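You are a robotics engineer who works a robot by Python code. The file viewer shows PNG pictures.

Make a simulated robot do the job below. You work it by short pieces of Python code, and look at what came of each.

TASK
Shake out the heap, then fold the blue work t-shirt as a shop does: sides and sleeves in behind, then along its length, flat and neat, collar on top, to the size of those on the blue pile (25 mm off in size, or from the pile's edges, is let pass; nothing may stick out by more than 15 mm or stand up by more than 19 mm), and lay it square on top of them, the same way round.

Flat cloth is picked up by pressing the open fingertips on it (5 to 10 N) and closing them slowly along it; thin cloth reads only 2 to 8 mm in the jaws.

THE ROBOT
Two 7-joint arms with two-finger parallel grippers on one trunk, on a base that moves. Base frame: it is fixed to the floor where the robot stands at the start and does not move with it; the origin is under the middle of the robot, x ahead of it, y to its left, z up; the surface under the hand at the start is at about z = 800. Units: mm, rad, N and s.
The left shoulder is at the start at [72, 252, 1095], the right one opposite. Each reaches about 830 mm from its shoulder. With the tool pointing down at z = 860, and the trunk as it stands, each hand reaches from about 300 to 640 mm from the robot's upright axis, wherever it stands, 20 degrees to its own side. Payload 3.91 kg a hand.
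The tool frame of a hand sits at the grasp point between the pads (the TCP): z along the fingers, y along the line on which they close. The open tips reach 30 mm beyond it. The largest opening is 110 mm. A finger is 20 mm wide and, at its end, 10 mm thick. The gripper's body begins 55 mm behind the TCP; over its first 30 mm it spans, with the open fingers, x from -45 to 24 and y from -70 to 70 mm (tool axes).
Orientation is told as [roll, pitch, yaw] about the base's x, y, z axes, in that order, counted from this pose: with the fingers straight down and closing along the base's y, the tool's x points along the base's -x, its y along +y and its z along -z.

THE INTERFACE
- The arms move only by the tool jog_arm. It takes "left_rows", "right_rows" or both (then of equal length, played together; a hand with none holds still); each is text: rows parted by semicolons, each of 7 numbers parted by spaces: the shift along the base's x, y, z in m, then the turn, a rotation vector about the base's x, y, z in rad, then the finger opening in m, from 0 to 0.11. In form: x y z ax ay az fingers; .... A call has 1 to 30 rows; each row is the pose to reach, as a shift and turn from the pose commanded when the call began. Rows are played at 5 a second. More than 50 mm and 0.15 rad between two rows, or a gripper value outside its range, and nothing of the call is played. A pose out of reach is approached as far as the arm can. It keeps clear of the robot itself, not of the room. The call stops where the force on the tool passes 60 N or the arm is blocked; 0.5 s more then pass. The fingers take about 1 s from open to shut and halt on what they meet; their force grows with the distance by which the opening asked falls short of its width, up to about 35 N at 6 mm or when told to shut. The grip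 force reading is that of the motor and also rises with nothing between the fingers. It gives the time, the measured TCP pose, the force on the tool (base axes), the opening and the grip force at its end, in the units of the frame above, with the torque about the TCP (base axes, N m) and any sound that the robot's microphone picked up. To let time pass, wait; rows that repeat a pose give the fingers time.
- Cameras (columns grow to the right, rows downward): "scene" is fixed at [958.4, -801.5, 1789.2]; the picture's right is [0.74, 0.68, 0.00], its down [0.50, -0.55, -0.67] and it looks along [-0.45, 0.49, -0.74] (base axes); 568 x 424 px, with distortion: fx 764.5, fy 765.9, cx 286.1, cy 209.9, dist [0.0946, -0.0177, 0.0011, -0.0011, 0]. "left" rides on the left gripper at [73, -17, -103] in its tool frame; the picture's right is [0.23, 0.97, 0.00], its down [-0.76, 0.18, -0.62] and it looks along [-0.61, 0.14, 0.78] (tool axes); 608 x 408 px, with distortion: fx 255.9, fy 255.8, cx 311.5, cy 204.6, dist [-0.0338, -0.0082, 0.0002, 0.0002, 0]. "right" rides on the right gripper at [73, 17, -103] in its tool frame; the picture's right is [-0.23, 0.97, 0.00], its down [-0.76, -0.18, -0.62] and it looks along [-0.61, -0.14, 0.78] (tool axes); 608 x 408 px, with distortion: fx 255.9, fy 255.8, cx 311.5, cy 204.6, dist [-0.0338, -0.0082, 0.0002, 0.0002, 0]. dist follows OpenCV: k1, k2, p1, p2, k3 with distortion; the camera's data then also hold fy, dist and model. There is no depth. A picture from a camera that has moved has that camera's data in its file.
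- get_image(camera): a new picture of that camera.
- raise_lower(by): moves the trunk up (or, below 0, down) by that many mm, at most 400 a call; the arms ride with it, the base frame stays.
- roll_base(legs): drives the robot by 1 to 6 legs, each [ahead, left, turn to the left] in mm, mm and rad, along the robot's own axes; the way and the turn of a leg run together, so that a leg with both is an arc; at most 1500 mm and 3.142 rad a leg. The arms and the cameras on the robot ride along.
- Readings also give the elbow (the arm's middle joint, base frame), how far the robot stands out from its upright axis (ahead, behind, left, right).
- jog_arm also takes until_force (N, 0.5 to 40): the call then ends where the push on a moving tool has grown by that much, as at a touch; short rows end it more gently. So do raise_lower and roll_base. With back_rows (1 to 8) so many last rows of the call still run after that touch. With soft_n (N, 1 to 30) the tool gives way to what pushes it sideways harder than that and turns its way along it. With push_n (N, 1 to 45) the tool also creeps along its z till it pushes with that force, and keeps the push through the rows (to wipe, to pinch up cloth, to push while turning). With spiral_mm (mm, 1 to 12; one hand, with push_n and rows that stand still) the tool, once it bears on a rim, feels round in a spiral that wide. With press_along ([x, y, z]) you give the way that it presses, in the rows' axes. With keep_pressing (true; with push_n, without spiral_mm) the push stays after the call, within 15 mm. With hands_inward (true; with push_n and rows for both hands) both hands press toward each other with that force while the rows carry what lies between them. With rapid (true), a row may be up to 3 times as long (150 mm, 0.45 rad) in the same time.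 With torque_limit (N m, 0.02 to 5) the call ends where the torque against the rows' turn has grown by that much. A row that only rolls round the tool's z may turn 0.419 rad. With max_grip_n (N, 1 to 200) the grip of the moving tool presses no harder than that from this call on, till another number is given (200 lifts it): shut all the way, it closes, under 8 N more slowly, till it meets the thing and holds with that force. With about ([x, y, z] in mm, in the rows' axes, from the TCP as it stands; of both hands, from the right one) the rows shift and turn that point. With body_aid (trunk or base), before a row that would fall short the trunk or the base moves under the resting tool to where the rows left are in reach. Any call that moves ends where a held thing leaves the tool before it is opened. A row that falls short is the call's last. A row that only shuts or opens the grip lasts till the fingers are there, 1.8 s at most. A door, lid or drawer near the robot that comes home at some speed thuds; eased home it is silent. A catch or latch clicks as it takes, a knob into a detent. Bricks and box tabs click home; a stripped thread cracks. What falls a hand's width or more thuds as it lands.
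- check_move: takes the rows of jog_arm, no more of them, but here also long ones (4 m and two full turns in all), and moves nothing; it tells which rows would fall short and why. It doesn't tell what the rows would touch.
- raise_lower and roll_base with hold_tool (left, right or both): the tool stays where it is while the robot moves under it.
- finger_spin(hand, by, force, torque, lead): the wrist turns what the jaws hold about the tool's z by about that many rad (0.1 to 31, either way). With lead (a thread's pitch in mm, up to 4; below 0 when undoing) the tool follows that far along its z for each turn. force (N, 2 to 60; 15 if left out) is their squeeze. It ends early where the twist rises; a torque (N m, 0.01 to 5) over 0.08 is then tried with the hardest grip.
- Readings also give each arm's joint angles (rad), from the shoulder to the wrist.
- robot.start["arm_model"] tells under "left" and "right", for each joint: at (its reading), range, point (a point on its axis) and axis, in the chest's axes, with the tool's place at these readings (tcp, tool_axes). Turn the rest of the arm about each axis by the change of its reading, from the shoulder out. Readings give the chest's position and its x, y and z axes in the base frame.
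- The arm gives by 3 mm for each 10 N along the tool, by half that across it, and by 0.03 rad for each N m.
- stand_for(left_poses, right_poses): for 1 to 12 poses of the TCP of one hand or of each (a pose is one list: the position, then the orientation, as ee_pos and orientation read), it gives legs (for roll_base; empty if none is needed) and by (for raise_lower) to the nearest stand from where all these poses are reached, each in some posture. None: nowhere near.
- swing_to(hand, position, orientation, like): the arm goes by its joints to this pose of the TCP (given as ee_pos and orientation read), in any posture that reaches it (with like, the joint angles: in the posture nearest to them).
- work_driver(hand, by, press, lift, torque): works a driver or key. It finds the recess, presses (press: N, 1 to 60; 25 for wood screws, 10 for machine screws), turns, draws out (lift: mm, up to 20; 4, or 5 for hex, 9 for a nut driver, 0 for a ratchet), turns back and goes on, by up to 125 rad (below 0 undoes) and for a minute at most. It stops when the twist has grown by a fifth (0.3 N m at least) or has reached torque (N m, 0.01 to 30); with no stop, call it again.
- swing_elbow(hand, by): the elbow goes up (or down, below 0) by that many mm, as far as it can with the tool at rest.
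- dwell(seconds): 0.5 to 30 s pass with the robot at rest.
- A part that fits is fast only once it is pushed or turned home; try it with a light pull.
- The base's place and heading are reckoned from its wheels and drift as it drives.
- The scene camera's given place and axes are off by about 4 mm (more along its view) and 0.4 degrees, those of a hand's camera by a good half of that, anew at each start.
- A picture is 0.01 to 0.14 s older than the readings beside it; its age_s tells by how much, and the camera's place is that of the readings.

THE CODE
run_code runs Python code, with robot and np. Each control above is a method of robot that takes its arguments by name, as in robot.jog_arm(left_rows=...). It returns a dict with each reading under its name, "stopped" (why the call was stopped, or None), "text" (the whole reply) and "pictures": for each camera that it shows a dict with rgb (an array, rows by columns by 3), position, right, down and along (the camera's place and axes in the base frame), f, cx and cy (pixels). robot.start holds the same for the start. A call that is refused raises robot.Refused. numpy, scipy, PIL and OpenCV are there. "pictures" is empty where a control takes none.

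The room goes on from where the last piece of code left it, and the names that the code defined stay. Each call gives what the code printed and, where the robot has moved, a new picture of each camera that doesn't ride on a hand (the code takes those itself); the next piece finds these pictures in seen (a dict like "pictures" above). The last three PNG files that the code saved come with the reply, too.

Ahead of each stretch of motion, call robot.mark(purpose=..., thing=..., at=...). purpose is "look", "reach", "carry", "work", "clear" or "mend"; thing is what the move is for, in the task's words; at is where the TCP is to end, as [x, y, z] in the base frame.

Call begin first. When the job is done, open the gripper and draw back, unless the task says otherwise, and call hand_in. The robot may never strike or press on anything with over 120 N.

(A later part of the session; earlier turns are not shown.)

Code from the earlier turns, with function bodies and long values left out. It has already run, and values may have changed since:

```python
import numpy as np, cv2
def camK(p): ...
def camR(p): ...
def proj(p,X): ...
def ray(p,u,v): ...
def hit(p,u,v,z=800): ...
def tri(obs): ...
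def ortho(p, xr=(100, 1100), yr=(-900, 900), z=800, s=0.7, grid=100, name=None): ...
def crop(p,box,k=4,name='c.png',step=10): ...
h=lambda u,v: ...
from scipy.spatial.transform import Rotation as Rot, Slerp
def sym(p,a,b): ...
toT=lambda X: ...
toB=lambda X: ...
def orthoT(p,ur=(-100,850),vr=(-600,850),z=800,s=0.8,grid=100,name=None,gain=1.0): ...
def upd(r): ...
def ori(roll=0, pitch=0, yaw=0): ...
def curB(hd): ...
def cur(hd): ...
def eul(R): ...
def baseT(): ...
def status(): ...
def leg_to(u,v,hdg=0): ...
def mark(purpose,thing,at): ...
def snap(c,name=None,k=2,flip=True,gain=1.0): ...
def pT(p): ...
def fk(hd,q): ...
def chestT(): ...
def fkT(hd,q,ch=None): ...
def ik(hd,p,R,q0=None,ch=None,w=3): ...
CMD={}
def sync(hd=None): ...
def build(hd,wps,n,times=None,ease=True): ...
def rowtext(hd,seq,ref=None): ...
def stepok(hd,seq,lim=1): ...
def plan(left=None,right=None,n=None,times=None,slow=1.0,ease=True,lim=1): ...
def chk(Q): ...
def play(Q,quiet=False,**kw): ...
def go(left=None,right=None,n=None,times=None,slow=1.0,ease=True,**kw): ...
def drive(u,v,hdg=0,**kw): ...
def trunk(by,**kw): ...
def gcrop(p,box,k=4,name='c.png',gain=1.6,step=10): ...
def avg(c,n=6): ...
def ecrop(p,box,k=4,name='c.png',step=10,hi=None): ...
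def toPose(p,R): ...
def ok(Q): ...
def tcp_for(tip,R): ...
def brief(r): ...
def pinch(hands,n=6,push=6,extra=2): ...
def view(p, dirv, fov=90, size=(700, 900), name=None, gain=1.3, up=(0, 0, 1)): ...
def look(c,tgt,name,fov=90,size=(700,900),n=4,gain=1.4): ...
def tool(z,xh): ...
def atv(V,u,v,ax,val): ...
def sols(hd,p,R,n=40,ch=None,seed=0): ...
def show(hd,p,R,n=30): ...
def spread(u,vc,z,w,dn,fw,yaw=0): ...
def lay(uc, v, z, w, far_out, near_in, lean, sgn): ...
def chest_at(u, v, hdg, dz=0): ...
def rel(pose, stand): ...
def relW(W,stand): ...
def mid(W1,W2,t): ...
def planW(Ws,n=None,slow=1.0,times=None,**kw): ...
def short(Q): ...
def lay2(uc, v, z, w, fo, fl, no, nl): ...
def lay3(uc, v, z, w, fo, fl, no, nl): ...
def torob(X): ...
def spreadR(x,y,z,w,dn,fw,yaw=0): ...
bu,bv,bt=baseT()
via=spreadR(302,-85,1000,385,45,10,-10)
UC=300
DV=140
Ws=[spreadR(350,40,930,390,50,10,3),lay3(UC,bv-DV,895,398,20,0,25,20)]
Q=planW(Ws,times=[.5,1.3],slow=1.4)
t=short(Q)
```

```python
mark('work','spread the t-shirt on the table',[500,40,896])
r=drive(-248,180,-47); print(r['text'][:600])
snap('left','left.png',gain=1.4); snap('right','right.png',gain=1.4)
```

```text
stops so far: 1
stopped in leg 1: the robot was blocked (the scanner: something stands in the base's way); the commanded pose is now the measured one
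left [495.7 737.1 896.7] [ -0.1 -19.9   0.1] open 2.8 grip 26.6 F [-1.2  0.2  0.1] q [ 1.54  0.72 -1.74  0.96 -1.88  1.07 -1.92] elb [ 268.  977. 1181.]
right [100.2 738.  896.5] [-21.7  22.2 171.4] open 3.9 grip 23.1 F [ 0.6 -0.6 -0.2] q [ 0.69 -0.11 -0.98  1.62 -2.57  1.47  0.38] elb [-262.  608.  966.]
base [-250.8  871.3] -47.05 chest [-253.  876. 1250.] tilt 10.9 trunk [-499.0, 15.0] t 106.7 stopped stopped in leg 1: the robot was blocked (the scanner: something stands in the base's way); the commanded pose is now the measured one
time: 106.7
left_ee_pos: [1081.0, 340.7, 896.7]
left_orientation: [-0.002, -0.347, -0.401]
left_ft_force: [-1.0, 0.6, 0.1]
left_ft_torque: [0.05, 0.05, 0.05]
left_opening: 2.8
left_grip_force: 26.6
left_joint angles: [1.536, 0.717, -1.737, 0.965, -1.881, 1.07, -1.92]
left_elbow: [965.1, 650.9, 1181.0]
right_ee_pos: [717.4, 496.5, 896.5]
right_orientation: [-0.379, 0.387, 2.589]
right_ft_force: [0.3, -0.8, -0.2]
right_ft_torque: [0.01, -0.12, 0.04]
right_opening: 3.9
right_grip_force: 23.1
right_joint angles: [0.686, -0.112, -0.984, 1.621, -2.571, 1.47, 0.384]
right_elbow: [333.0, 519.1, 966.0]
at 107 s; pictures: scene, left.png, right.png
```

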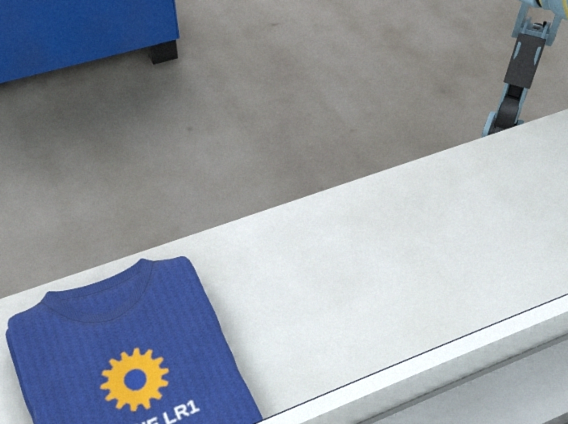

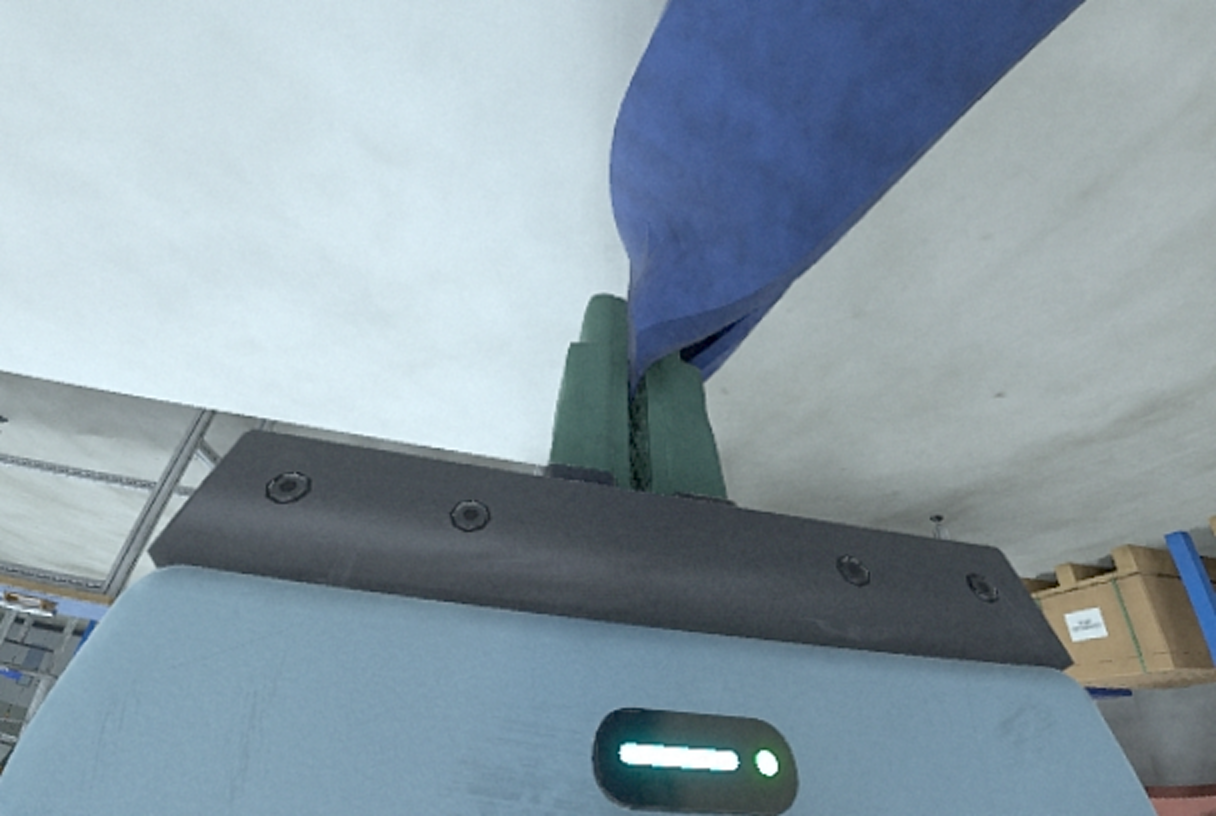

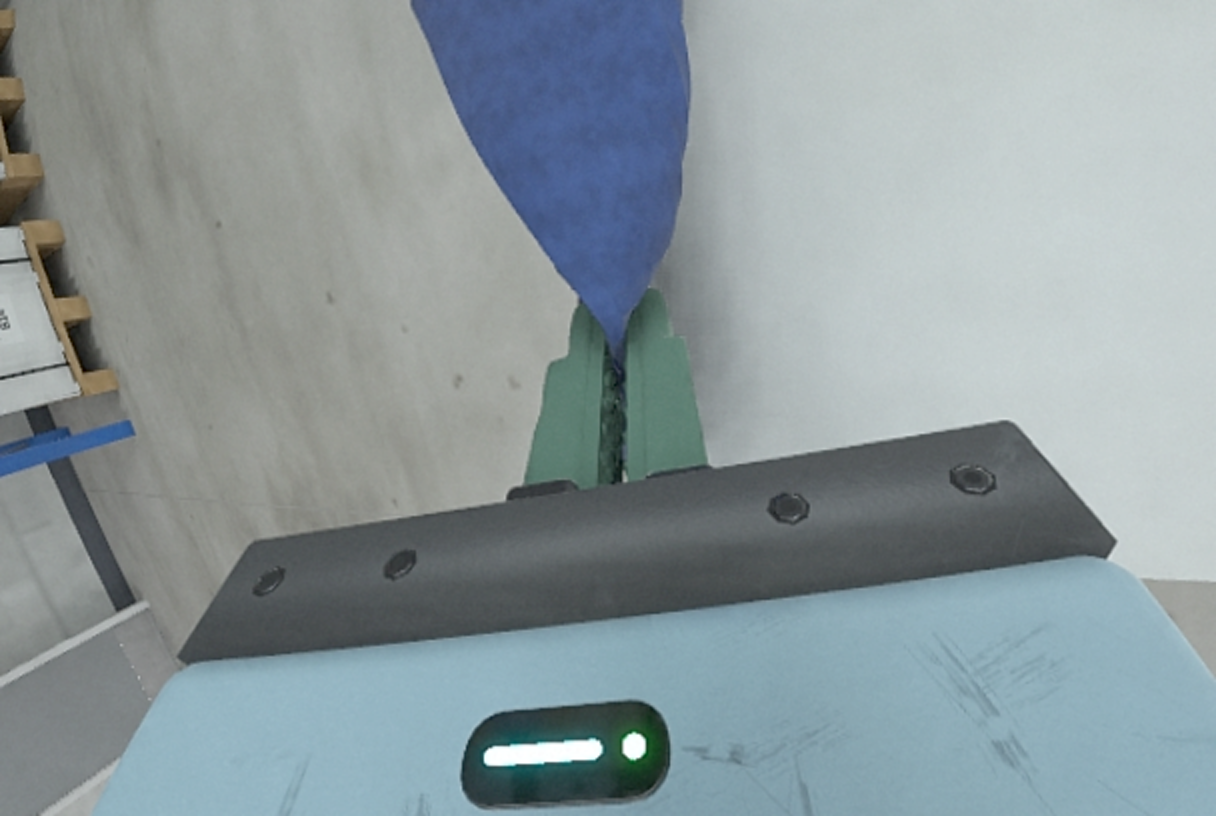

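```python
bu,bv,bt=baseT()
for ub,hd_,vb in((-315,-47,bv),(-335,-47,bv),(-335,-47,bv-40),(-350,-47,bv-50),(-350,-52,bv-40)):
    for fo in(20,32):
        W=lay3(298,737,896,396,fo,0,25,20)
        print(ub,hd_,round(vb),fo,short(planW([relW(W,(ub,vb,hd_))],n=6)))
```

```text
-315 -47 871 20 left hand would fall short: row 6 (row 6: the arm is stretched; short by 7.0 mm and 0.0 rad; the last pose is in reach with the trunk moved by -100.0 mm)
-315 -47 871 32 every row is in reach
-335 -47 871 20 left hand would fall short: rows 5-6 (row 5: the arm is stretched; short by 16.0 mm and 0.0 rad; the last pose is in reach with the trunk moved by -150.0 mm)
-335 -47 871 32 every row is in reach
-335 -47 831 20 left hand would fall short: row 6 (row 6: the arm is stretched; short by 10.0 mm and 0.0 rad; the last pose is in reach with the trunk moved by -100.0 mm)
-335 -47 831 32 every row is in reach
-350 -47 821 20 left hand would fall short: rows 5-6 (row 5: the arm is stretched; short by 9.0 mm and 0.0 rad; the last pose is in reach with the trunk moved by -100.0 mm)
right hand would fall short: row 6 (row 6: the arm would meet the robot's body; short by 7.0 mm and 0.0 rad; the last pose is in reach with the trunk moved by -50.0 mm)
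-350 -47 821 32 right hand would fall short: row 6 (row 6: the arm would meet the robot's body; short by 7.0 mm and 0.0 rad; the last pose is in reach with the trunk moved by -50.0 mm)
-350 -52 831 20 right hand would fall short: rows 5-6 (row 5: the arm would meet the robot's body; short by 12.0 mm and 0.0 rad; no clear posture reaches the last pose from here; it does with the base 71.0 mm ahead and 71.0 to the left; it does with the tool turned by [0.105, -0.244, 0.0] rad about the base axes)
-350 -52 831 32 right hand would fall short: rows 5-6 (row 5: the arm would meet the robot's body; short by 12.0 mm and 0.0 rad; no clear posture reaches the last pose from here; it does with the base 71.0 mm ahead and 71.0 to the left; it does with the tool turned by [0.105, -0.244, 0.0] rad about the base axes)
at 107 s; pictures: scene
```

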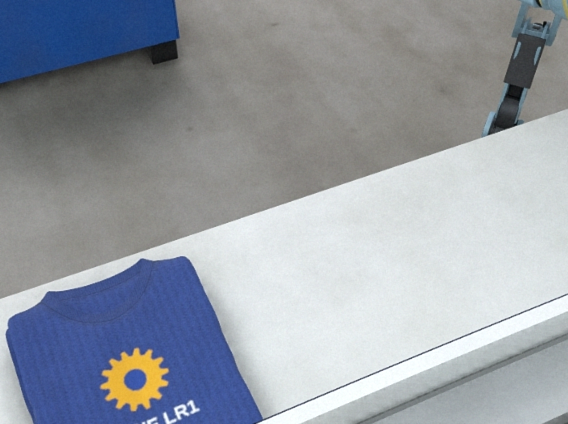

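```python
mark('mend','t-shirt, step clear of the bench leg',[492,737,896])
W=lay3(296,737,898,391,32,0,25,20)
go(left=[W['left']],right=[W['right']],slow=1.5,quiet=True)
r=drive(-327,850,-47,hold_tool='both')
```

```text
stops so far: 1
stops so far: 1
cut short: leg 1
left [491.6 736.1 897.2] [  0.  -32.1   0. ] open 2.8 grip 26.5 F [-1.5  0.1  0.2] q [ 1.53  0.73 -1.8   0.98 -2.11  0.96 -1.76] elb [ 229.  970. 1179.]
right [100.8 736.6 897.7] [-21.7  22.2 171.4] open 3.9 grip 23.2 F [ 0.6 -0.8 -0.4] q [ 0.79 -0.19 -1.03  1.45 -2.52  1.39  0.4 ] elb [-266.  597.  989.]
base [-290.   865.3] -47.05 chest [-290.  866. 1250.] tilt 10.9 trunk [-499.0, 15.0] t 109.5 stopped None
at 110 s; pictures: scene
```

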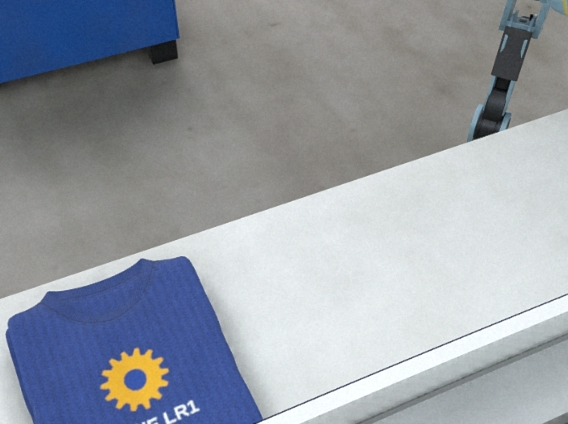

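```python
print(r['text']); print({k:v for k,v in r.items() if not k.startswith(('left','right','text','pictures'))})
for du in(20,35):
    print(du,short(plan(left=[(CMD['left'][0]+[du,0,0],)],right=[(CMD['right'][0]+[du,0,0],)],n=3)))
```

```text
time: 109.5
left_ee_pos: [1076.8, 341.4, 897.2]
left_orientation: [0.0, -0.56, -0.402]
left_ft_force: [-1.3, 0.7, 0.2]
left_ft_torque: [0.04, 0.1, 0.06]
left_opening: 2.8
left_grip_force: 26.5
left_joint angles: [1.532, 0.73, -1.801, 0.979, -2.107, 0.963, -1.761]
left_elbow: [926.8, 660.0, 1178.9]
right_ee_pos: [717.4, 495.0, 897.7]
right_orientation: [-0.379, 0.387, 2.589]
right_ft_force: [0.2, -1.0, -0.4]
right_ft_torque: [0.02, -0.17, 0.04]
right_opening: 3.9
right_grip_force: 23.2
right_joint angles: [0.789, -0.187, -1.03, 1.447, -2.524, 1.388, 0.403]
right_elbow: [325.1, 510.0, 989.0]
trunk travel left (down, up): [-499.0, 15.0]
robot x, y, heading: [408.4, 766.6, -1.224]
stands out: [660.0, 280.0, 520.0, 320.0]
chest position: [408.1, 767.2, 1250.5]
chest axes: [[0.3353, -0.9231, -0.1884], [0.9399, 0.3415, -0.0005], [0.0648, -0.1769, 0.9821]]
stops so far: 1
cut short: leg 1
{'stopped': None, 'time': 109.5, 'trunk travel left (down, up)': [-499.0, 15.0], 'robot x, y, heading': [408.4, 766.6, -1.224], 'stands out': [660.0, 280.0, 520.0, 320.0], 'chest position': [408.1, 767.2, 1250.5], 'chest axes': [[0.3353, -0.9231, -0.1884], [0.9399, 0.3415, -0.0005], [0.0648, -0.1769, 0.9821]], 'stops so far': 1, 'cut short': 'leg 1'}
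20 every row is in reach
35 every row is in reach
at 111 s; pictures: scene
```

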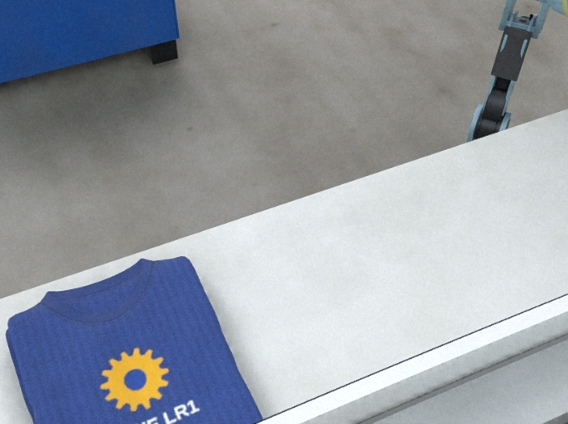

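```python
def legs_via(pts):
    bu,bv,bt=baseT(); out=[]
    for u,v,hdg in pts:
        th=np.radians(hdg)-bt; d=np.array([u-bu,v-bv]); a=-(bt+th/2); c,s=np.cos(a),np.sin(a)
        l=np.array([c*d[0]-s*d[1],s*d[0]+c*d[1]])/np.sinc(th/2/np.pi)
        out.append([float(l[0]),float(l[1]),float(th)]); bu,bv,bt=u,v,np.radians(hdg)
    return out
mark('work','spread the t-shirt on the table',[492,45,896])
go(left=[(CMD['left'][0]+[30,-5,0],)],right=[(CMD['right'][0]+[30,-5,0],)],n=3,quiet=True)
r=upd(robot.roll_base(legs=legs_via([(-322,825,-47),(-322,180,-47)]))); print(brief(r)); sync(); status()
snap('left','left.png',gain=1.4); snap('right','right.png',gain=1.4)
```

```text
stops so far: 1
stops so far: 1
left [487.2  39.7 897.5] [  0.  -32.1   0.2] open 2.8 grip 26.8 F [-1.5 -0.2  0.6] q [ 1.51  0.63 -1.77  0.72 -2.01  0.91 -1.94] elb [ 187.  248. 1169.]
right [ 97.   39.9 898. ] [-21.8  22.3 171.2] open 3.9 grip 22.9 F [ 0.8 -0.9 -0.2] q [ 1.02 -0.17 -1.23  1.29 -2.3   1.2   0.51] elb [-266. -133. 1036.]
base [-323.1  170.2] -46.71 chest [-324.  173. 1250.] tilt 10.8 trunk [-499.0, 15.0] t 118.0 stopped None
at 118 s; pictures: scene, left.png, right.png
```

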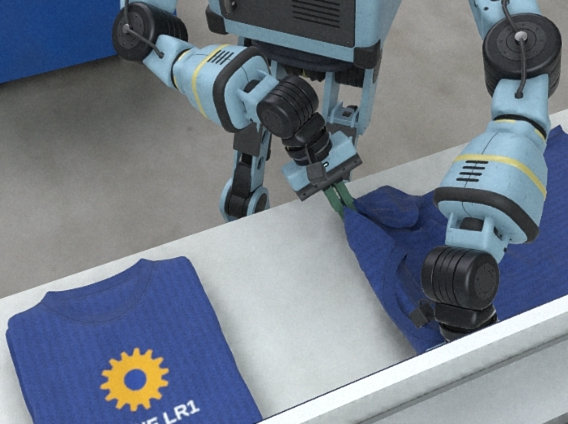

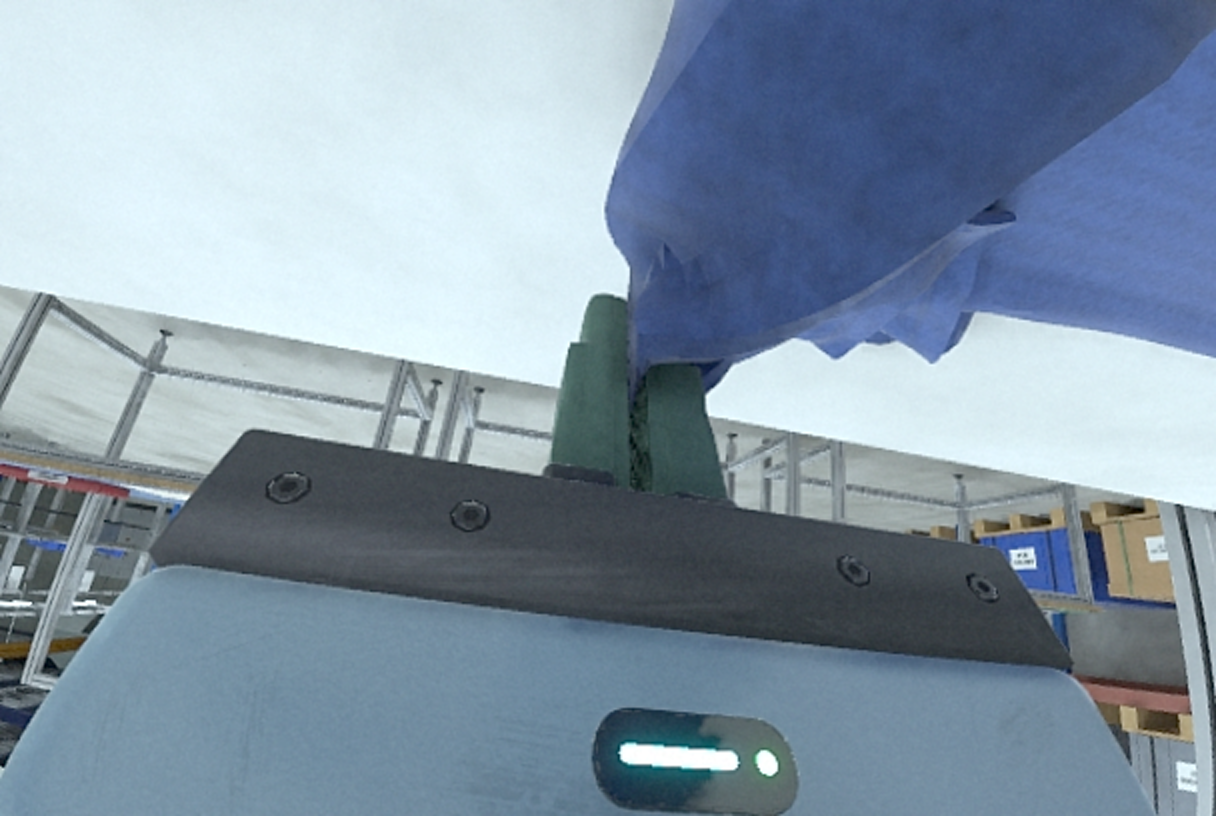

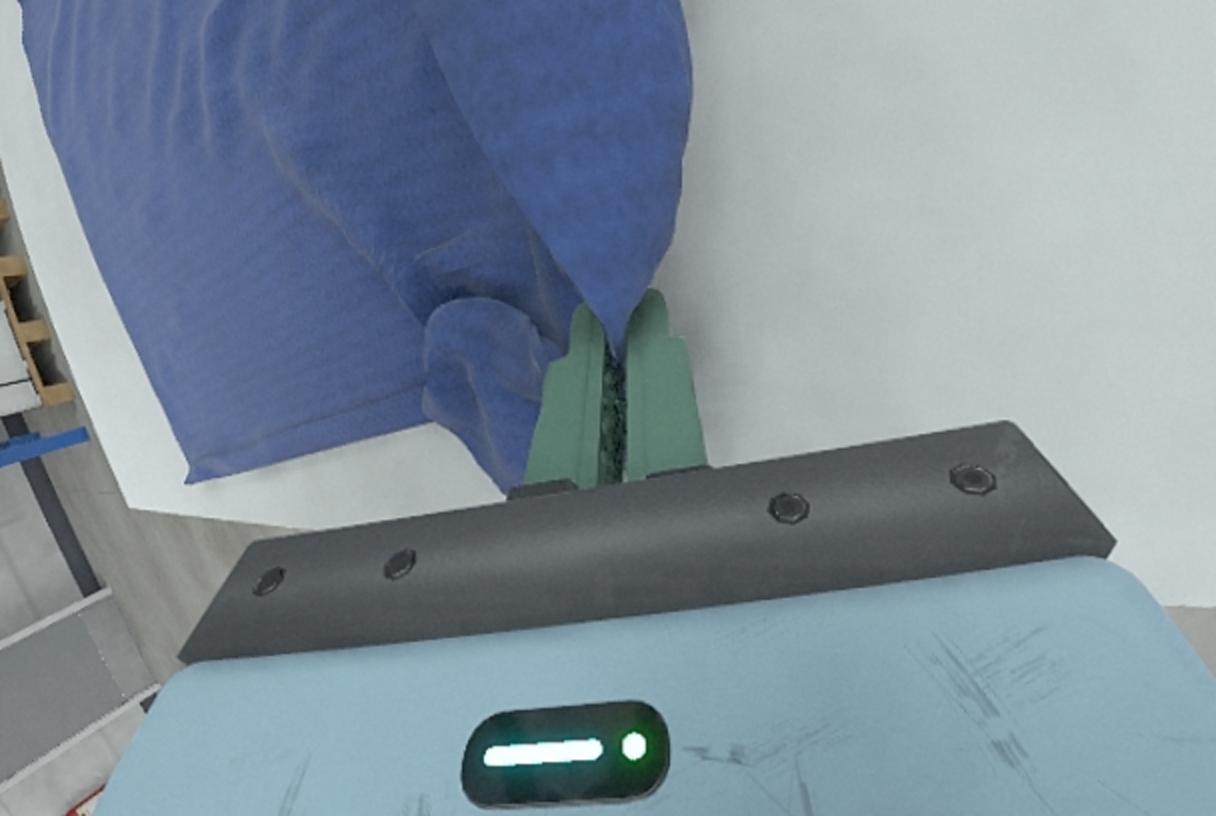

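```python
def lowest(p,R,o=0):
    f=[[x,s*y,30] for x in(-10,10) for s in(-1,1) for y in(o/2,o/2+10)]
    b=[[x,y,z] for x in(-45,24) for y in(-70,70) for z in(-55,-85)]+[[x,y,z] for x in(55,100) for y in(-42,42) for z in(-85,-125)]
    return round((np.array(f)@R.T+p)[:,2].min(),1),round((np.array(b)@R.T+p)[:,2].min(),1)
for ub,vb,hd_ in((-323,170,-46.7),(-230,130,-46.7),(-200,60,-40),(-200,0,-30)):
  for fo,fl,no,nl in((30,20,25,40),(20,45,25,50),(5,45,25,50)):
    W=lay3(292,0,838,392,fo,fl,no,nl)
    print(ub,vb,hd_,(fo,fl,no,nl),lowest(*W['left'],20),lowest(*W['right'],20),short(planW([relW(W,(ub,vb,hd_))],n=10)))
```

```text
-323 170 -46.7 (30, 20, 25, 40) (np.float64(801.9), np.float64(848.7)) (np.float64(800.9), np.float64(821.1)) left hand would fall short: rows 4-10 (row 4: the arm is stretched; short by 4.0 mm and 0.017 rad; the last pose is in reach with the trunk moved by -200.0 mm)
-323 170 -46.7 (20, 45, 25, 50) (np.float64(801.6), np.float64(821.9)) (np.float64(802.4), np.float64(809.9)) left hand would fall short: rows 3-10 (row 3: the arm is stretched; short by 7.0 mm and 0.087 rad; the last pose is in reach with the trunk moved by -350.0 mm)
-323 170 -46.7 (5, 45, 25, 50) (np.float64(802.2), np.float64(826.3)) (np.float64(802.4), np.float64(809.9)) left hand would fall short: rows 3-10 (row 3: the arm is stretched; short by 9.0 mm and 0.105 rad; no clear posture reaches the last pose from here; it does with the base 100.0 mm ahead and 0.0 to the left and the trunk moved by -300.0)
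-230 130 -46.7 (30, 20, 25, 40) (np.float64(801.9), np.float64(848.7)) (np.float64(800.9), np.float64(821.1)) every row is in reach
-230 130 -46.7 (20, 45, 25, 50) (np.float64(801.6), np.float64(821.9)) (np.float64(802.4), np.float64(809.9)) left hand would fall short: rows 5-10 (row 5: the arm is stretched; short by 6.0 mm and 0.052 rad; the last pose is in reach with the trunk moved by -150.0 mm)
-230 130 -46.7 (5, 45, 25, 50) (np.float64(802.2), np.float64(826.3)) (np.float64(802.4), np.float64(809.9)) left hand would fall short: rows 4-10 (row 4: the arm is stretched; short by 5.0 mm and 0.052 rad; the last pose is in reach with the trunk moved by -100.0 mm)
-200 60 -40 (30, 20, 25, 40) (np.float64(801.9), np.float64(848.7)) (np.float64(800.9), np.float64(821.1)) every row is in reach
-200 60 -40 (20, 45, 25, 50) (np.float64(801.6), np.float64(821.9)) (np.float64(802.4), np.float64(809.9)) left hand would fall short: rows 8-10 (row 8: the arm is stretched; short by 7.0 mm and 0.052 rad; the last pose is in reach with the trunk moved by -100.0 mm)
-200 60 -40 (5, 45, 25, 50) (np.float64(802.2), np.float64(826.3)) (np.float64(802.4), np.float64(809.9)) left hand would fall short: rows 6-10 (row 6: the arm is stretched; short by 15.0 mm and 0.087 rad; the last pose is in reach with the trunk moved by -150.0 mm)
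-200 0 -30 (30, 20, 25, 40) (np.float64(801.9), np.float64(848.7)) (np.float64(800.9), np.float64(821.1)) every row is in reach
-200 0 -30 (20, 45, 25, 50) (np.float64(801.6), np.float64(821.9)) (np.float64(802.4), np.float64(809.9)) left hand would fall short: rows 8-10 (row 8: the arm is stretched; short by 18.0 mm and 0.087 rad; the last pose is in reach with the trunk moved by -100.0 mm)
-200 0 -30 (5, 45, 25, 50) (np.float64(802.2), np.float64(826.3)) (np.float64(802.4), np.float64(809.9)) left hand would fall short: rows 6-10 (row 6: the arm is stretched; short by 22.0 mm and 0.122 rad; the last pose is in reach with the trunk moved by -150.0 mm)
at 118 s; pictures: scene
```

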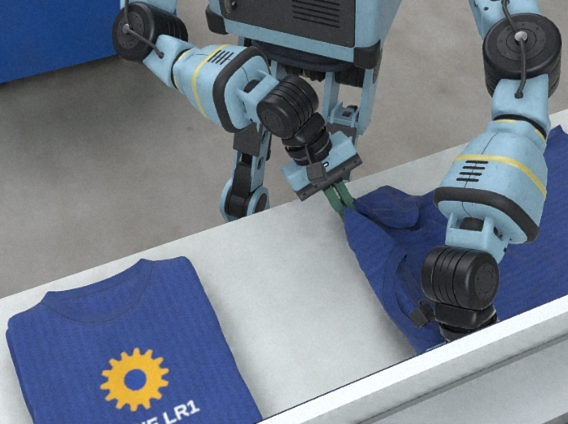

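```python
Wn={k:CMD[k][:2] for k in CMD}
for fo,fl,no,nl in((20,45,25,50),(10,45,25,50),(20,55,20,55)):
    W=lay3(292,0,838,392,fo,fl,no,nl)
    r=robot.stand_for(left_poses=[toPose(*x['left']) for x in(Wn,W)],right_poses=[toPose(*x['right']) for x in(Wn,W)])
    print({k:v for k,v in r.items() if k in('legs','by')})
    for st in((-170,90,-47),(-170,50,-47),(-170,20,-40),(-160,70,-55)):
        print(st,short(planW([relW(Wn,st),relW(W,st)],n=14)))
```

```text
{'legs': [[75.0, 75.0, 0.0], [0.0, 0.0, -0.262]], 'by': -200.0}
(-170, 90, -47) every row is in reach
(-170, 50, -47) every row is in reach
(-170, 20, -40) every row is in reach
(-160, 70, -55) every row is in reach
{'legs': [[75.0, 75.0, 0.0], [0.0, 0.0, -0.262]], 'by': -200.0}
(-170, 90, -47) every row is in reach
(-170, 50, -47) every row is in reach
(-170, 20, -40) every row is in reach
(-160, 70, -55) every row is in reach
{'legs': [[75.0, 75.0, 0.0], [0.0, 0.0, -0.262]], 'by': -200.0}
(-170, 90, -47) left hand would fall short: row 17 (row 17: the arm is stretched; short by 7.0 mm and 0.052 rad; the last pose is in reach with the trunk moved by -100.0 mm)
(-170, 50, -47) every row is in reach
(-170, 20, -40) every row is in reach
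(-160, 70, -55) every row is in reach
at 118 s; pictures: scene
```

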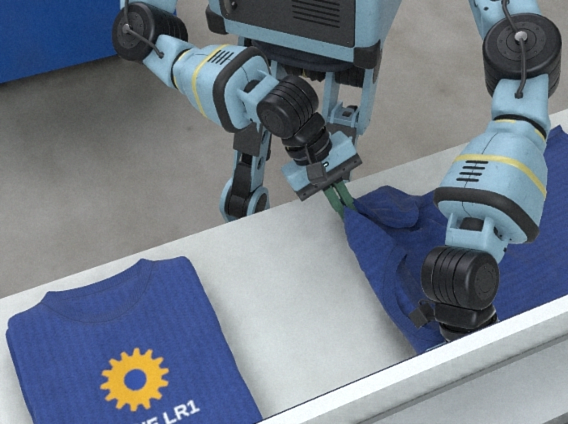

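```python
mark('work','spread the t-shirt on the table',[488,0,838])
r=drive(-185,45,-47,hold_tool='both')
for fo,fl,no,nl in((15,55,20,55),(20,55,20,55),(20,48,20,52)):
    W=lay3(292,-5,836,392,fo,fl,no,nl)
    print(lowest(*W['left'],20),lowest(*W['right'],20),short(planW([W],n=10)))
```

```text
stops so far: 1
left [489.3  37.1 897.5] [ -0.1 -32.3   0.4] open 2.8 grip 27.0 F [-1.4 -0.   0.5] q [ 1.51  1.2  -1.84  1.78 -2.41  1.12 -1.39] elb [ 329.  304. 1203.]
right [ 99.7  37.3 897.7] [-21.9  22.4 171. ] open 3.9 grip 23.1 F [ 0.6 -0.7  0.1] q [ 0.79 -0.09 -1.47  1.83 -2.62  1.39  0.94] elb [-183. -237.  978.]
base [-180.3   44.9] -47.23 chest [-184.   45. 1250.] tilt 10.8 trunk [-499.0, 15.0] t 123.0 stopped None
(np.float64(801.7), np.float64(807.7)) (np.float64(801.6), np.float64(804.3)) every row is in reach
(np.float64(801.6), np.float64(806.7)) (np.float64(801.6), np.float64(804.3)) every row is in reach
(np.float64(800.0), np.float64(815.9)) (np.float64(800.9), np.float64(807.8)) every row is in reach
at 123 s; pictures: scene
```

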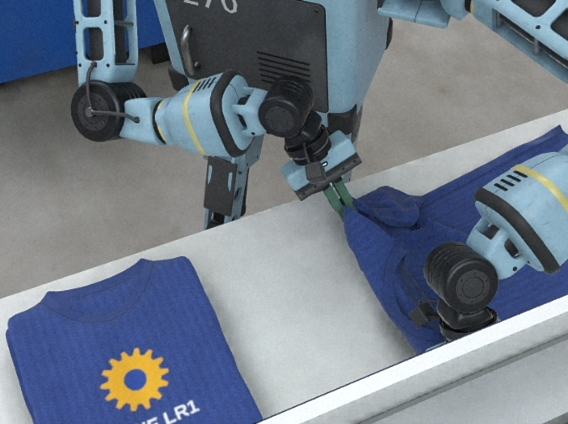

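```python
W=lay3(294,-12,840,394,15,52,20,52); print(lowest(*W['left'],20),lowest(*W['right'],20))
Q=planW([W],slow=1.6); t=short(Q); print(t)
if 'every row' in t:
    mark('work','spread the t-shirt on the table',W['left'][0]); play(Q)
    snap('left','left.png',gain=1.4); snap('right','right.png',gain=1.4)
```

```text
(np.float64(805.0), np.float64(815.8)) (np.float64(804.9), np.float64(811.8))
every row is in reach
stops so far: 1
left [490.3 -11.1 840. ] [52.4 -5.8 -7.6] open 2.8 grip 27.3 F [-1.1 -0.3 -0.2] q [ 1.32  0.22 -1.92  0.22 -1.95  1.66 -2.26] elb [ 248.   17. 1097.]
right [ 97.6 -11.5 840.1] [-52.6   7.7 169.8] open 3.9 grip 23.0 F [ 0.  -1.4  0.4] q [ 0.71  0.07 -1.24  1.52 -1.85  1.08  0.34] elb [-233. -266.  962.]
base [-180.3   44.9] -47.23 chest [-184.   46. 1251.] tilt 10.8 trunk [-499.0, 15.0] t 126.2 stopped None
at 126 s; pictures: scene, left.png, right.png
```

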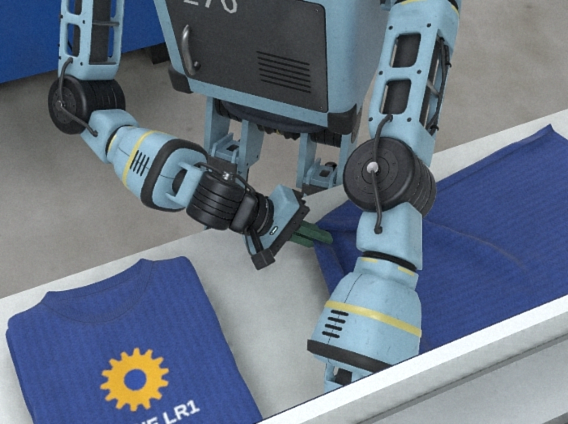

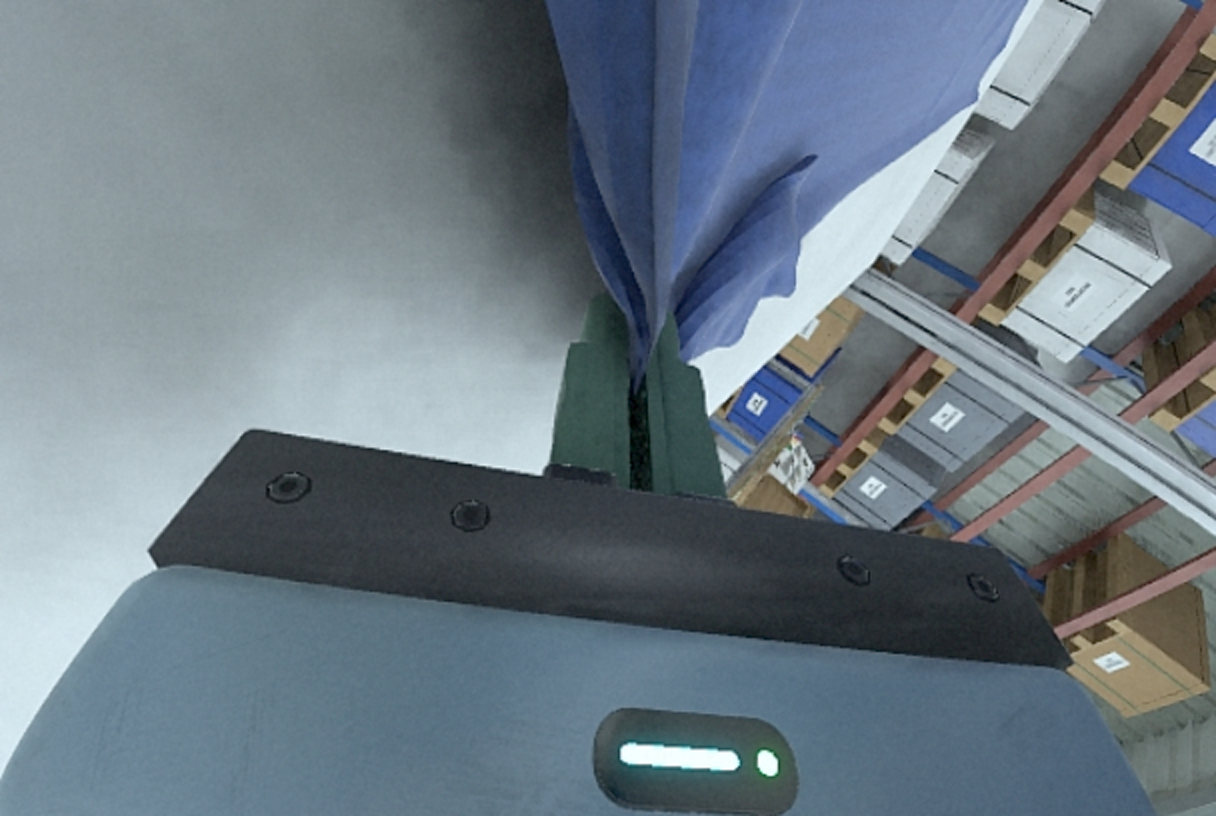

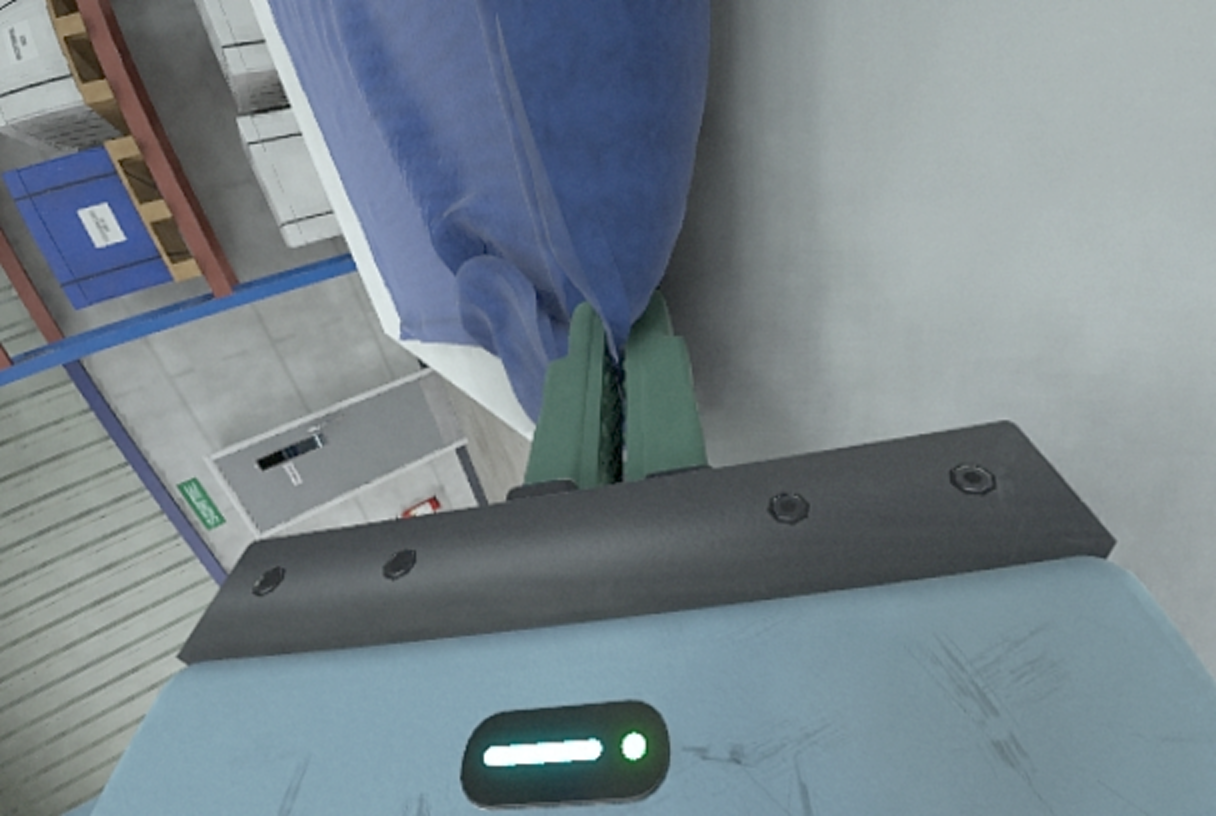

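```python
def inR(x,y,z,R):
    bu,bv,bt=baseT(); Rz=Rot.from_euler('z',bt).as_matrix()
    return np.array([bu,bv,0])+Rz@np.array([x,y,z],float), Rz@R
pl_,Rl,_=CMD['left']; pr_,Rr2,_=CMD['right']
Lw=[(pl_+[0,0,1],Rl,24),(pl_+[-3,-22,28],Rl,24),(pl_+[-25,-15,110],lay3(0,0,0,0,15,25,0,0)['left'][1],40),(*inR(330,300,1250,ori(0,-12,0)),60)]
Rw=[(pr_+[0,0,1],Rr2,24),(pr_+[-3,-26,26],Rr2,24),(pr_+[0,-50,110],lay3(0,0,0,0,0,0,20,30)['right'][1],40),(*inR(330,-250,1250,ori(0,12,180)),60)]
Q=plan(left=Lw,right=Rw,times=[3,6,9,20],n=24); print(short(Q))
Rw[-1]=(*inR(330,-250,1250,ori(0,-12,-1)),60); Rw.insert(3,(*inR(350,-100,1100,ori(0,0,-90)),50)); Lw.insert(3,(*inR(450,400,1100,ori(0,-15,20)),50))
Q2=plan(left=Lw,right=Rw,times=[3,6,9,17,27],n=30); print(short(Q2),len(Q2['left']))
```

```text
left hand would fall short: row 7 (row 7: the arm is stretched; short by 11.0 mm and 0.0 rad; another posture of the arm reaches the last pose)
left hand would fall short: row 6 (row 6: the arm is stretched; short by 9.0 mm and 0.0 rad; another posture of the arm reaches the last pose) 33
at 126 s; pictures: scene
```

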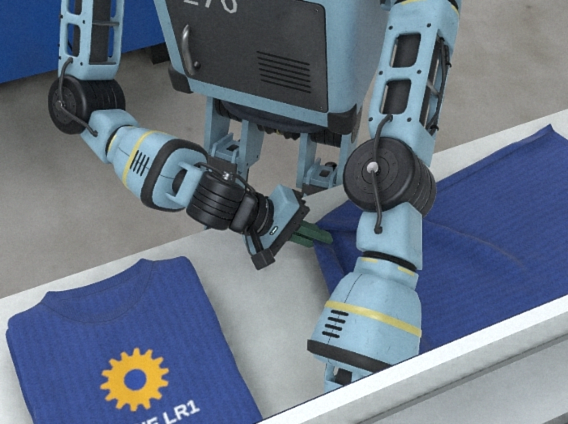

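```python
Lw=[(pl_+[0,0,1],Rl,24),(pl_+[-6,-18,26],lay3(0,0,0,0,17,43,0,0)['left'][1],24),(pl_+[-25,-15,110],lay3(0,0,0,0,15,20,0,0)['left'][1],40),(*inR(300,290,1330,ori(0,-12,0)),60)]
Rw=[(pr_+[0,0,1],Rr2,24),(pr_+[-3,-26,26],Rr2,24),(pr_+[0,-50,110],lay3(0,0,0,0,0,0,20,30)['right'][1],40),(*inR(400,-250,1200,ori(0,0,-90)),60)]
Q=plan(left=Lw,right=Rw,times=[3,6,9,20],n=24); t=short(Q); print(t)
if 'every row' in t:
    mark('clear','t-shirt',Lw[-1][0]); play(Q)
    orthoT(snap('scene'),(-50,400),(-250,750),s=1.1,name='c1.png',gain=1.4)
```

```text
every row is in reach
stops so far: 1
left [ 236.9   22.  1330.2] [  0.  -12.  -47.5] open 60.0 grip 0.0 F [ 0.2 -0.1  0.2] q [ 2.43  1.1  -1.38  2.12 -1.04  1.96 -2.  ] elb [ 314.  297. 1361.]
right [ -91.9 -419.  1199.6] [-2.000e-01  1.000e-01 -1.371e+02] open 60.3 grip 0.0 F [ 0.1  0.2 -0.3] q [ 2.    0.91 -1.43  1.95 -1.3   1.82 -0.48] elb [-385. -468. 1306.]
base [-180.3   44.9] -47.23 chest [-183.   45. 1250.] tilt 10.9 trunk [-499.0, 15.0] t 132.2 stopped None
at 132 s; pictures: scene, c1.png
```

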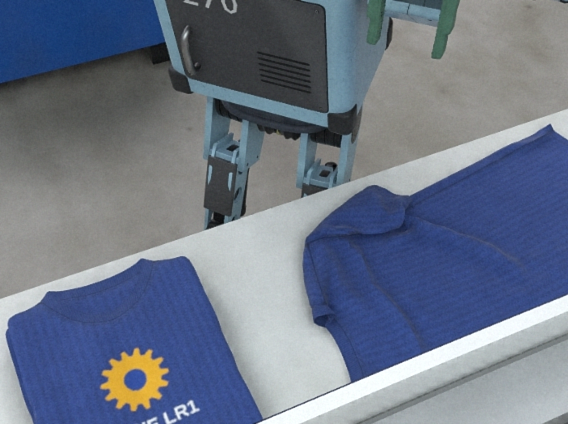

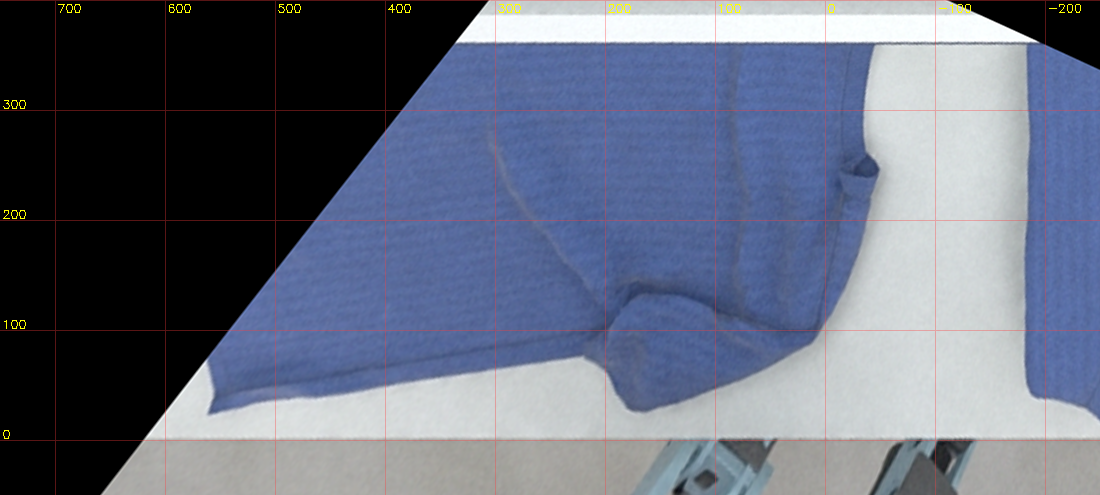

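```python
mark('reach','sleeves of the t-shirt',[60,550,1330])
drive(-240,260,0)
a=avg('left',4); b=avg('right',4)
orthoT(a,(-50,700),(-250,800),s=1.1,name='c1.png',gain=1.6); orthoT(b,(-50,700),(-500,550),s=1.1,name='c2.png',gain=1.6)
```

```text
stops so far: 1
left [  52.   558.6 1330.2] [  0.  -12.    0.7] open 60.0 grip 0.2 F [ 0.2 -0.   0.2] q [ 2.43  1.1  -1.38  2.12 -1.04  1.96 -2.  ] elb [-100.  799. 1361.]
right [ 160.6   20.  1200.1] [ -0.1   0.1 -89.1] open 60.3 grip 0.1 F [-0.3  0.2 -0.3] q [ 2.    0.91 -1.43  1.95 -1.3   1.82 -0.48] elb [   2. -232. 1306.]
base [-245.7  258.9] 1.02 chest [-246.  261. 1250.] tilt 10.8 trunk [-499.0, 15.0] t 135.1 stopped None
at 135 s; pictures: scene, c1.png, c2.png
```

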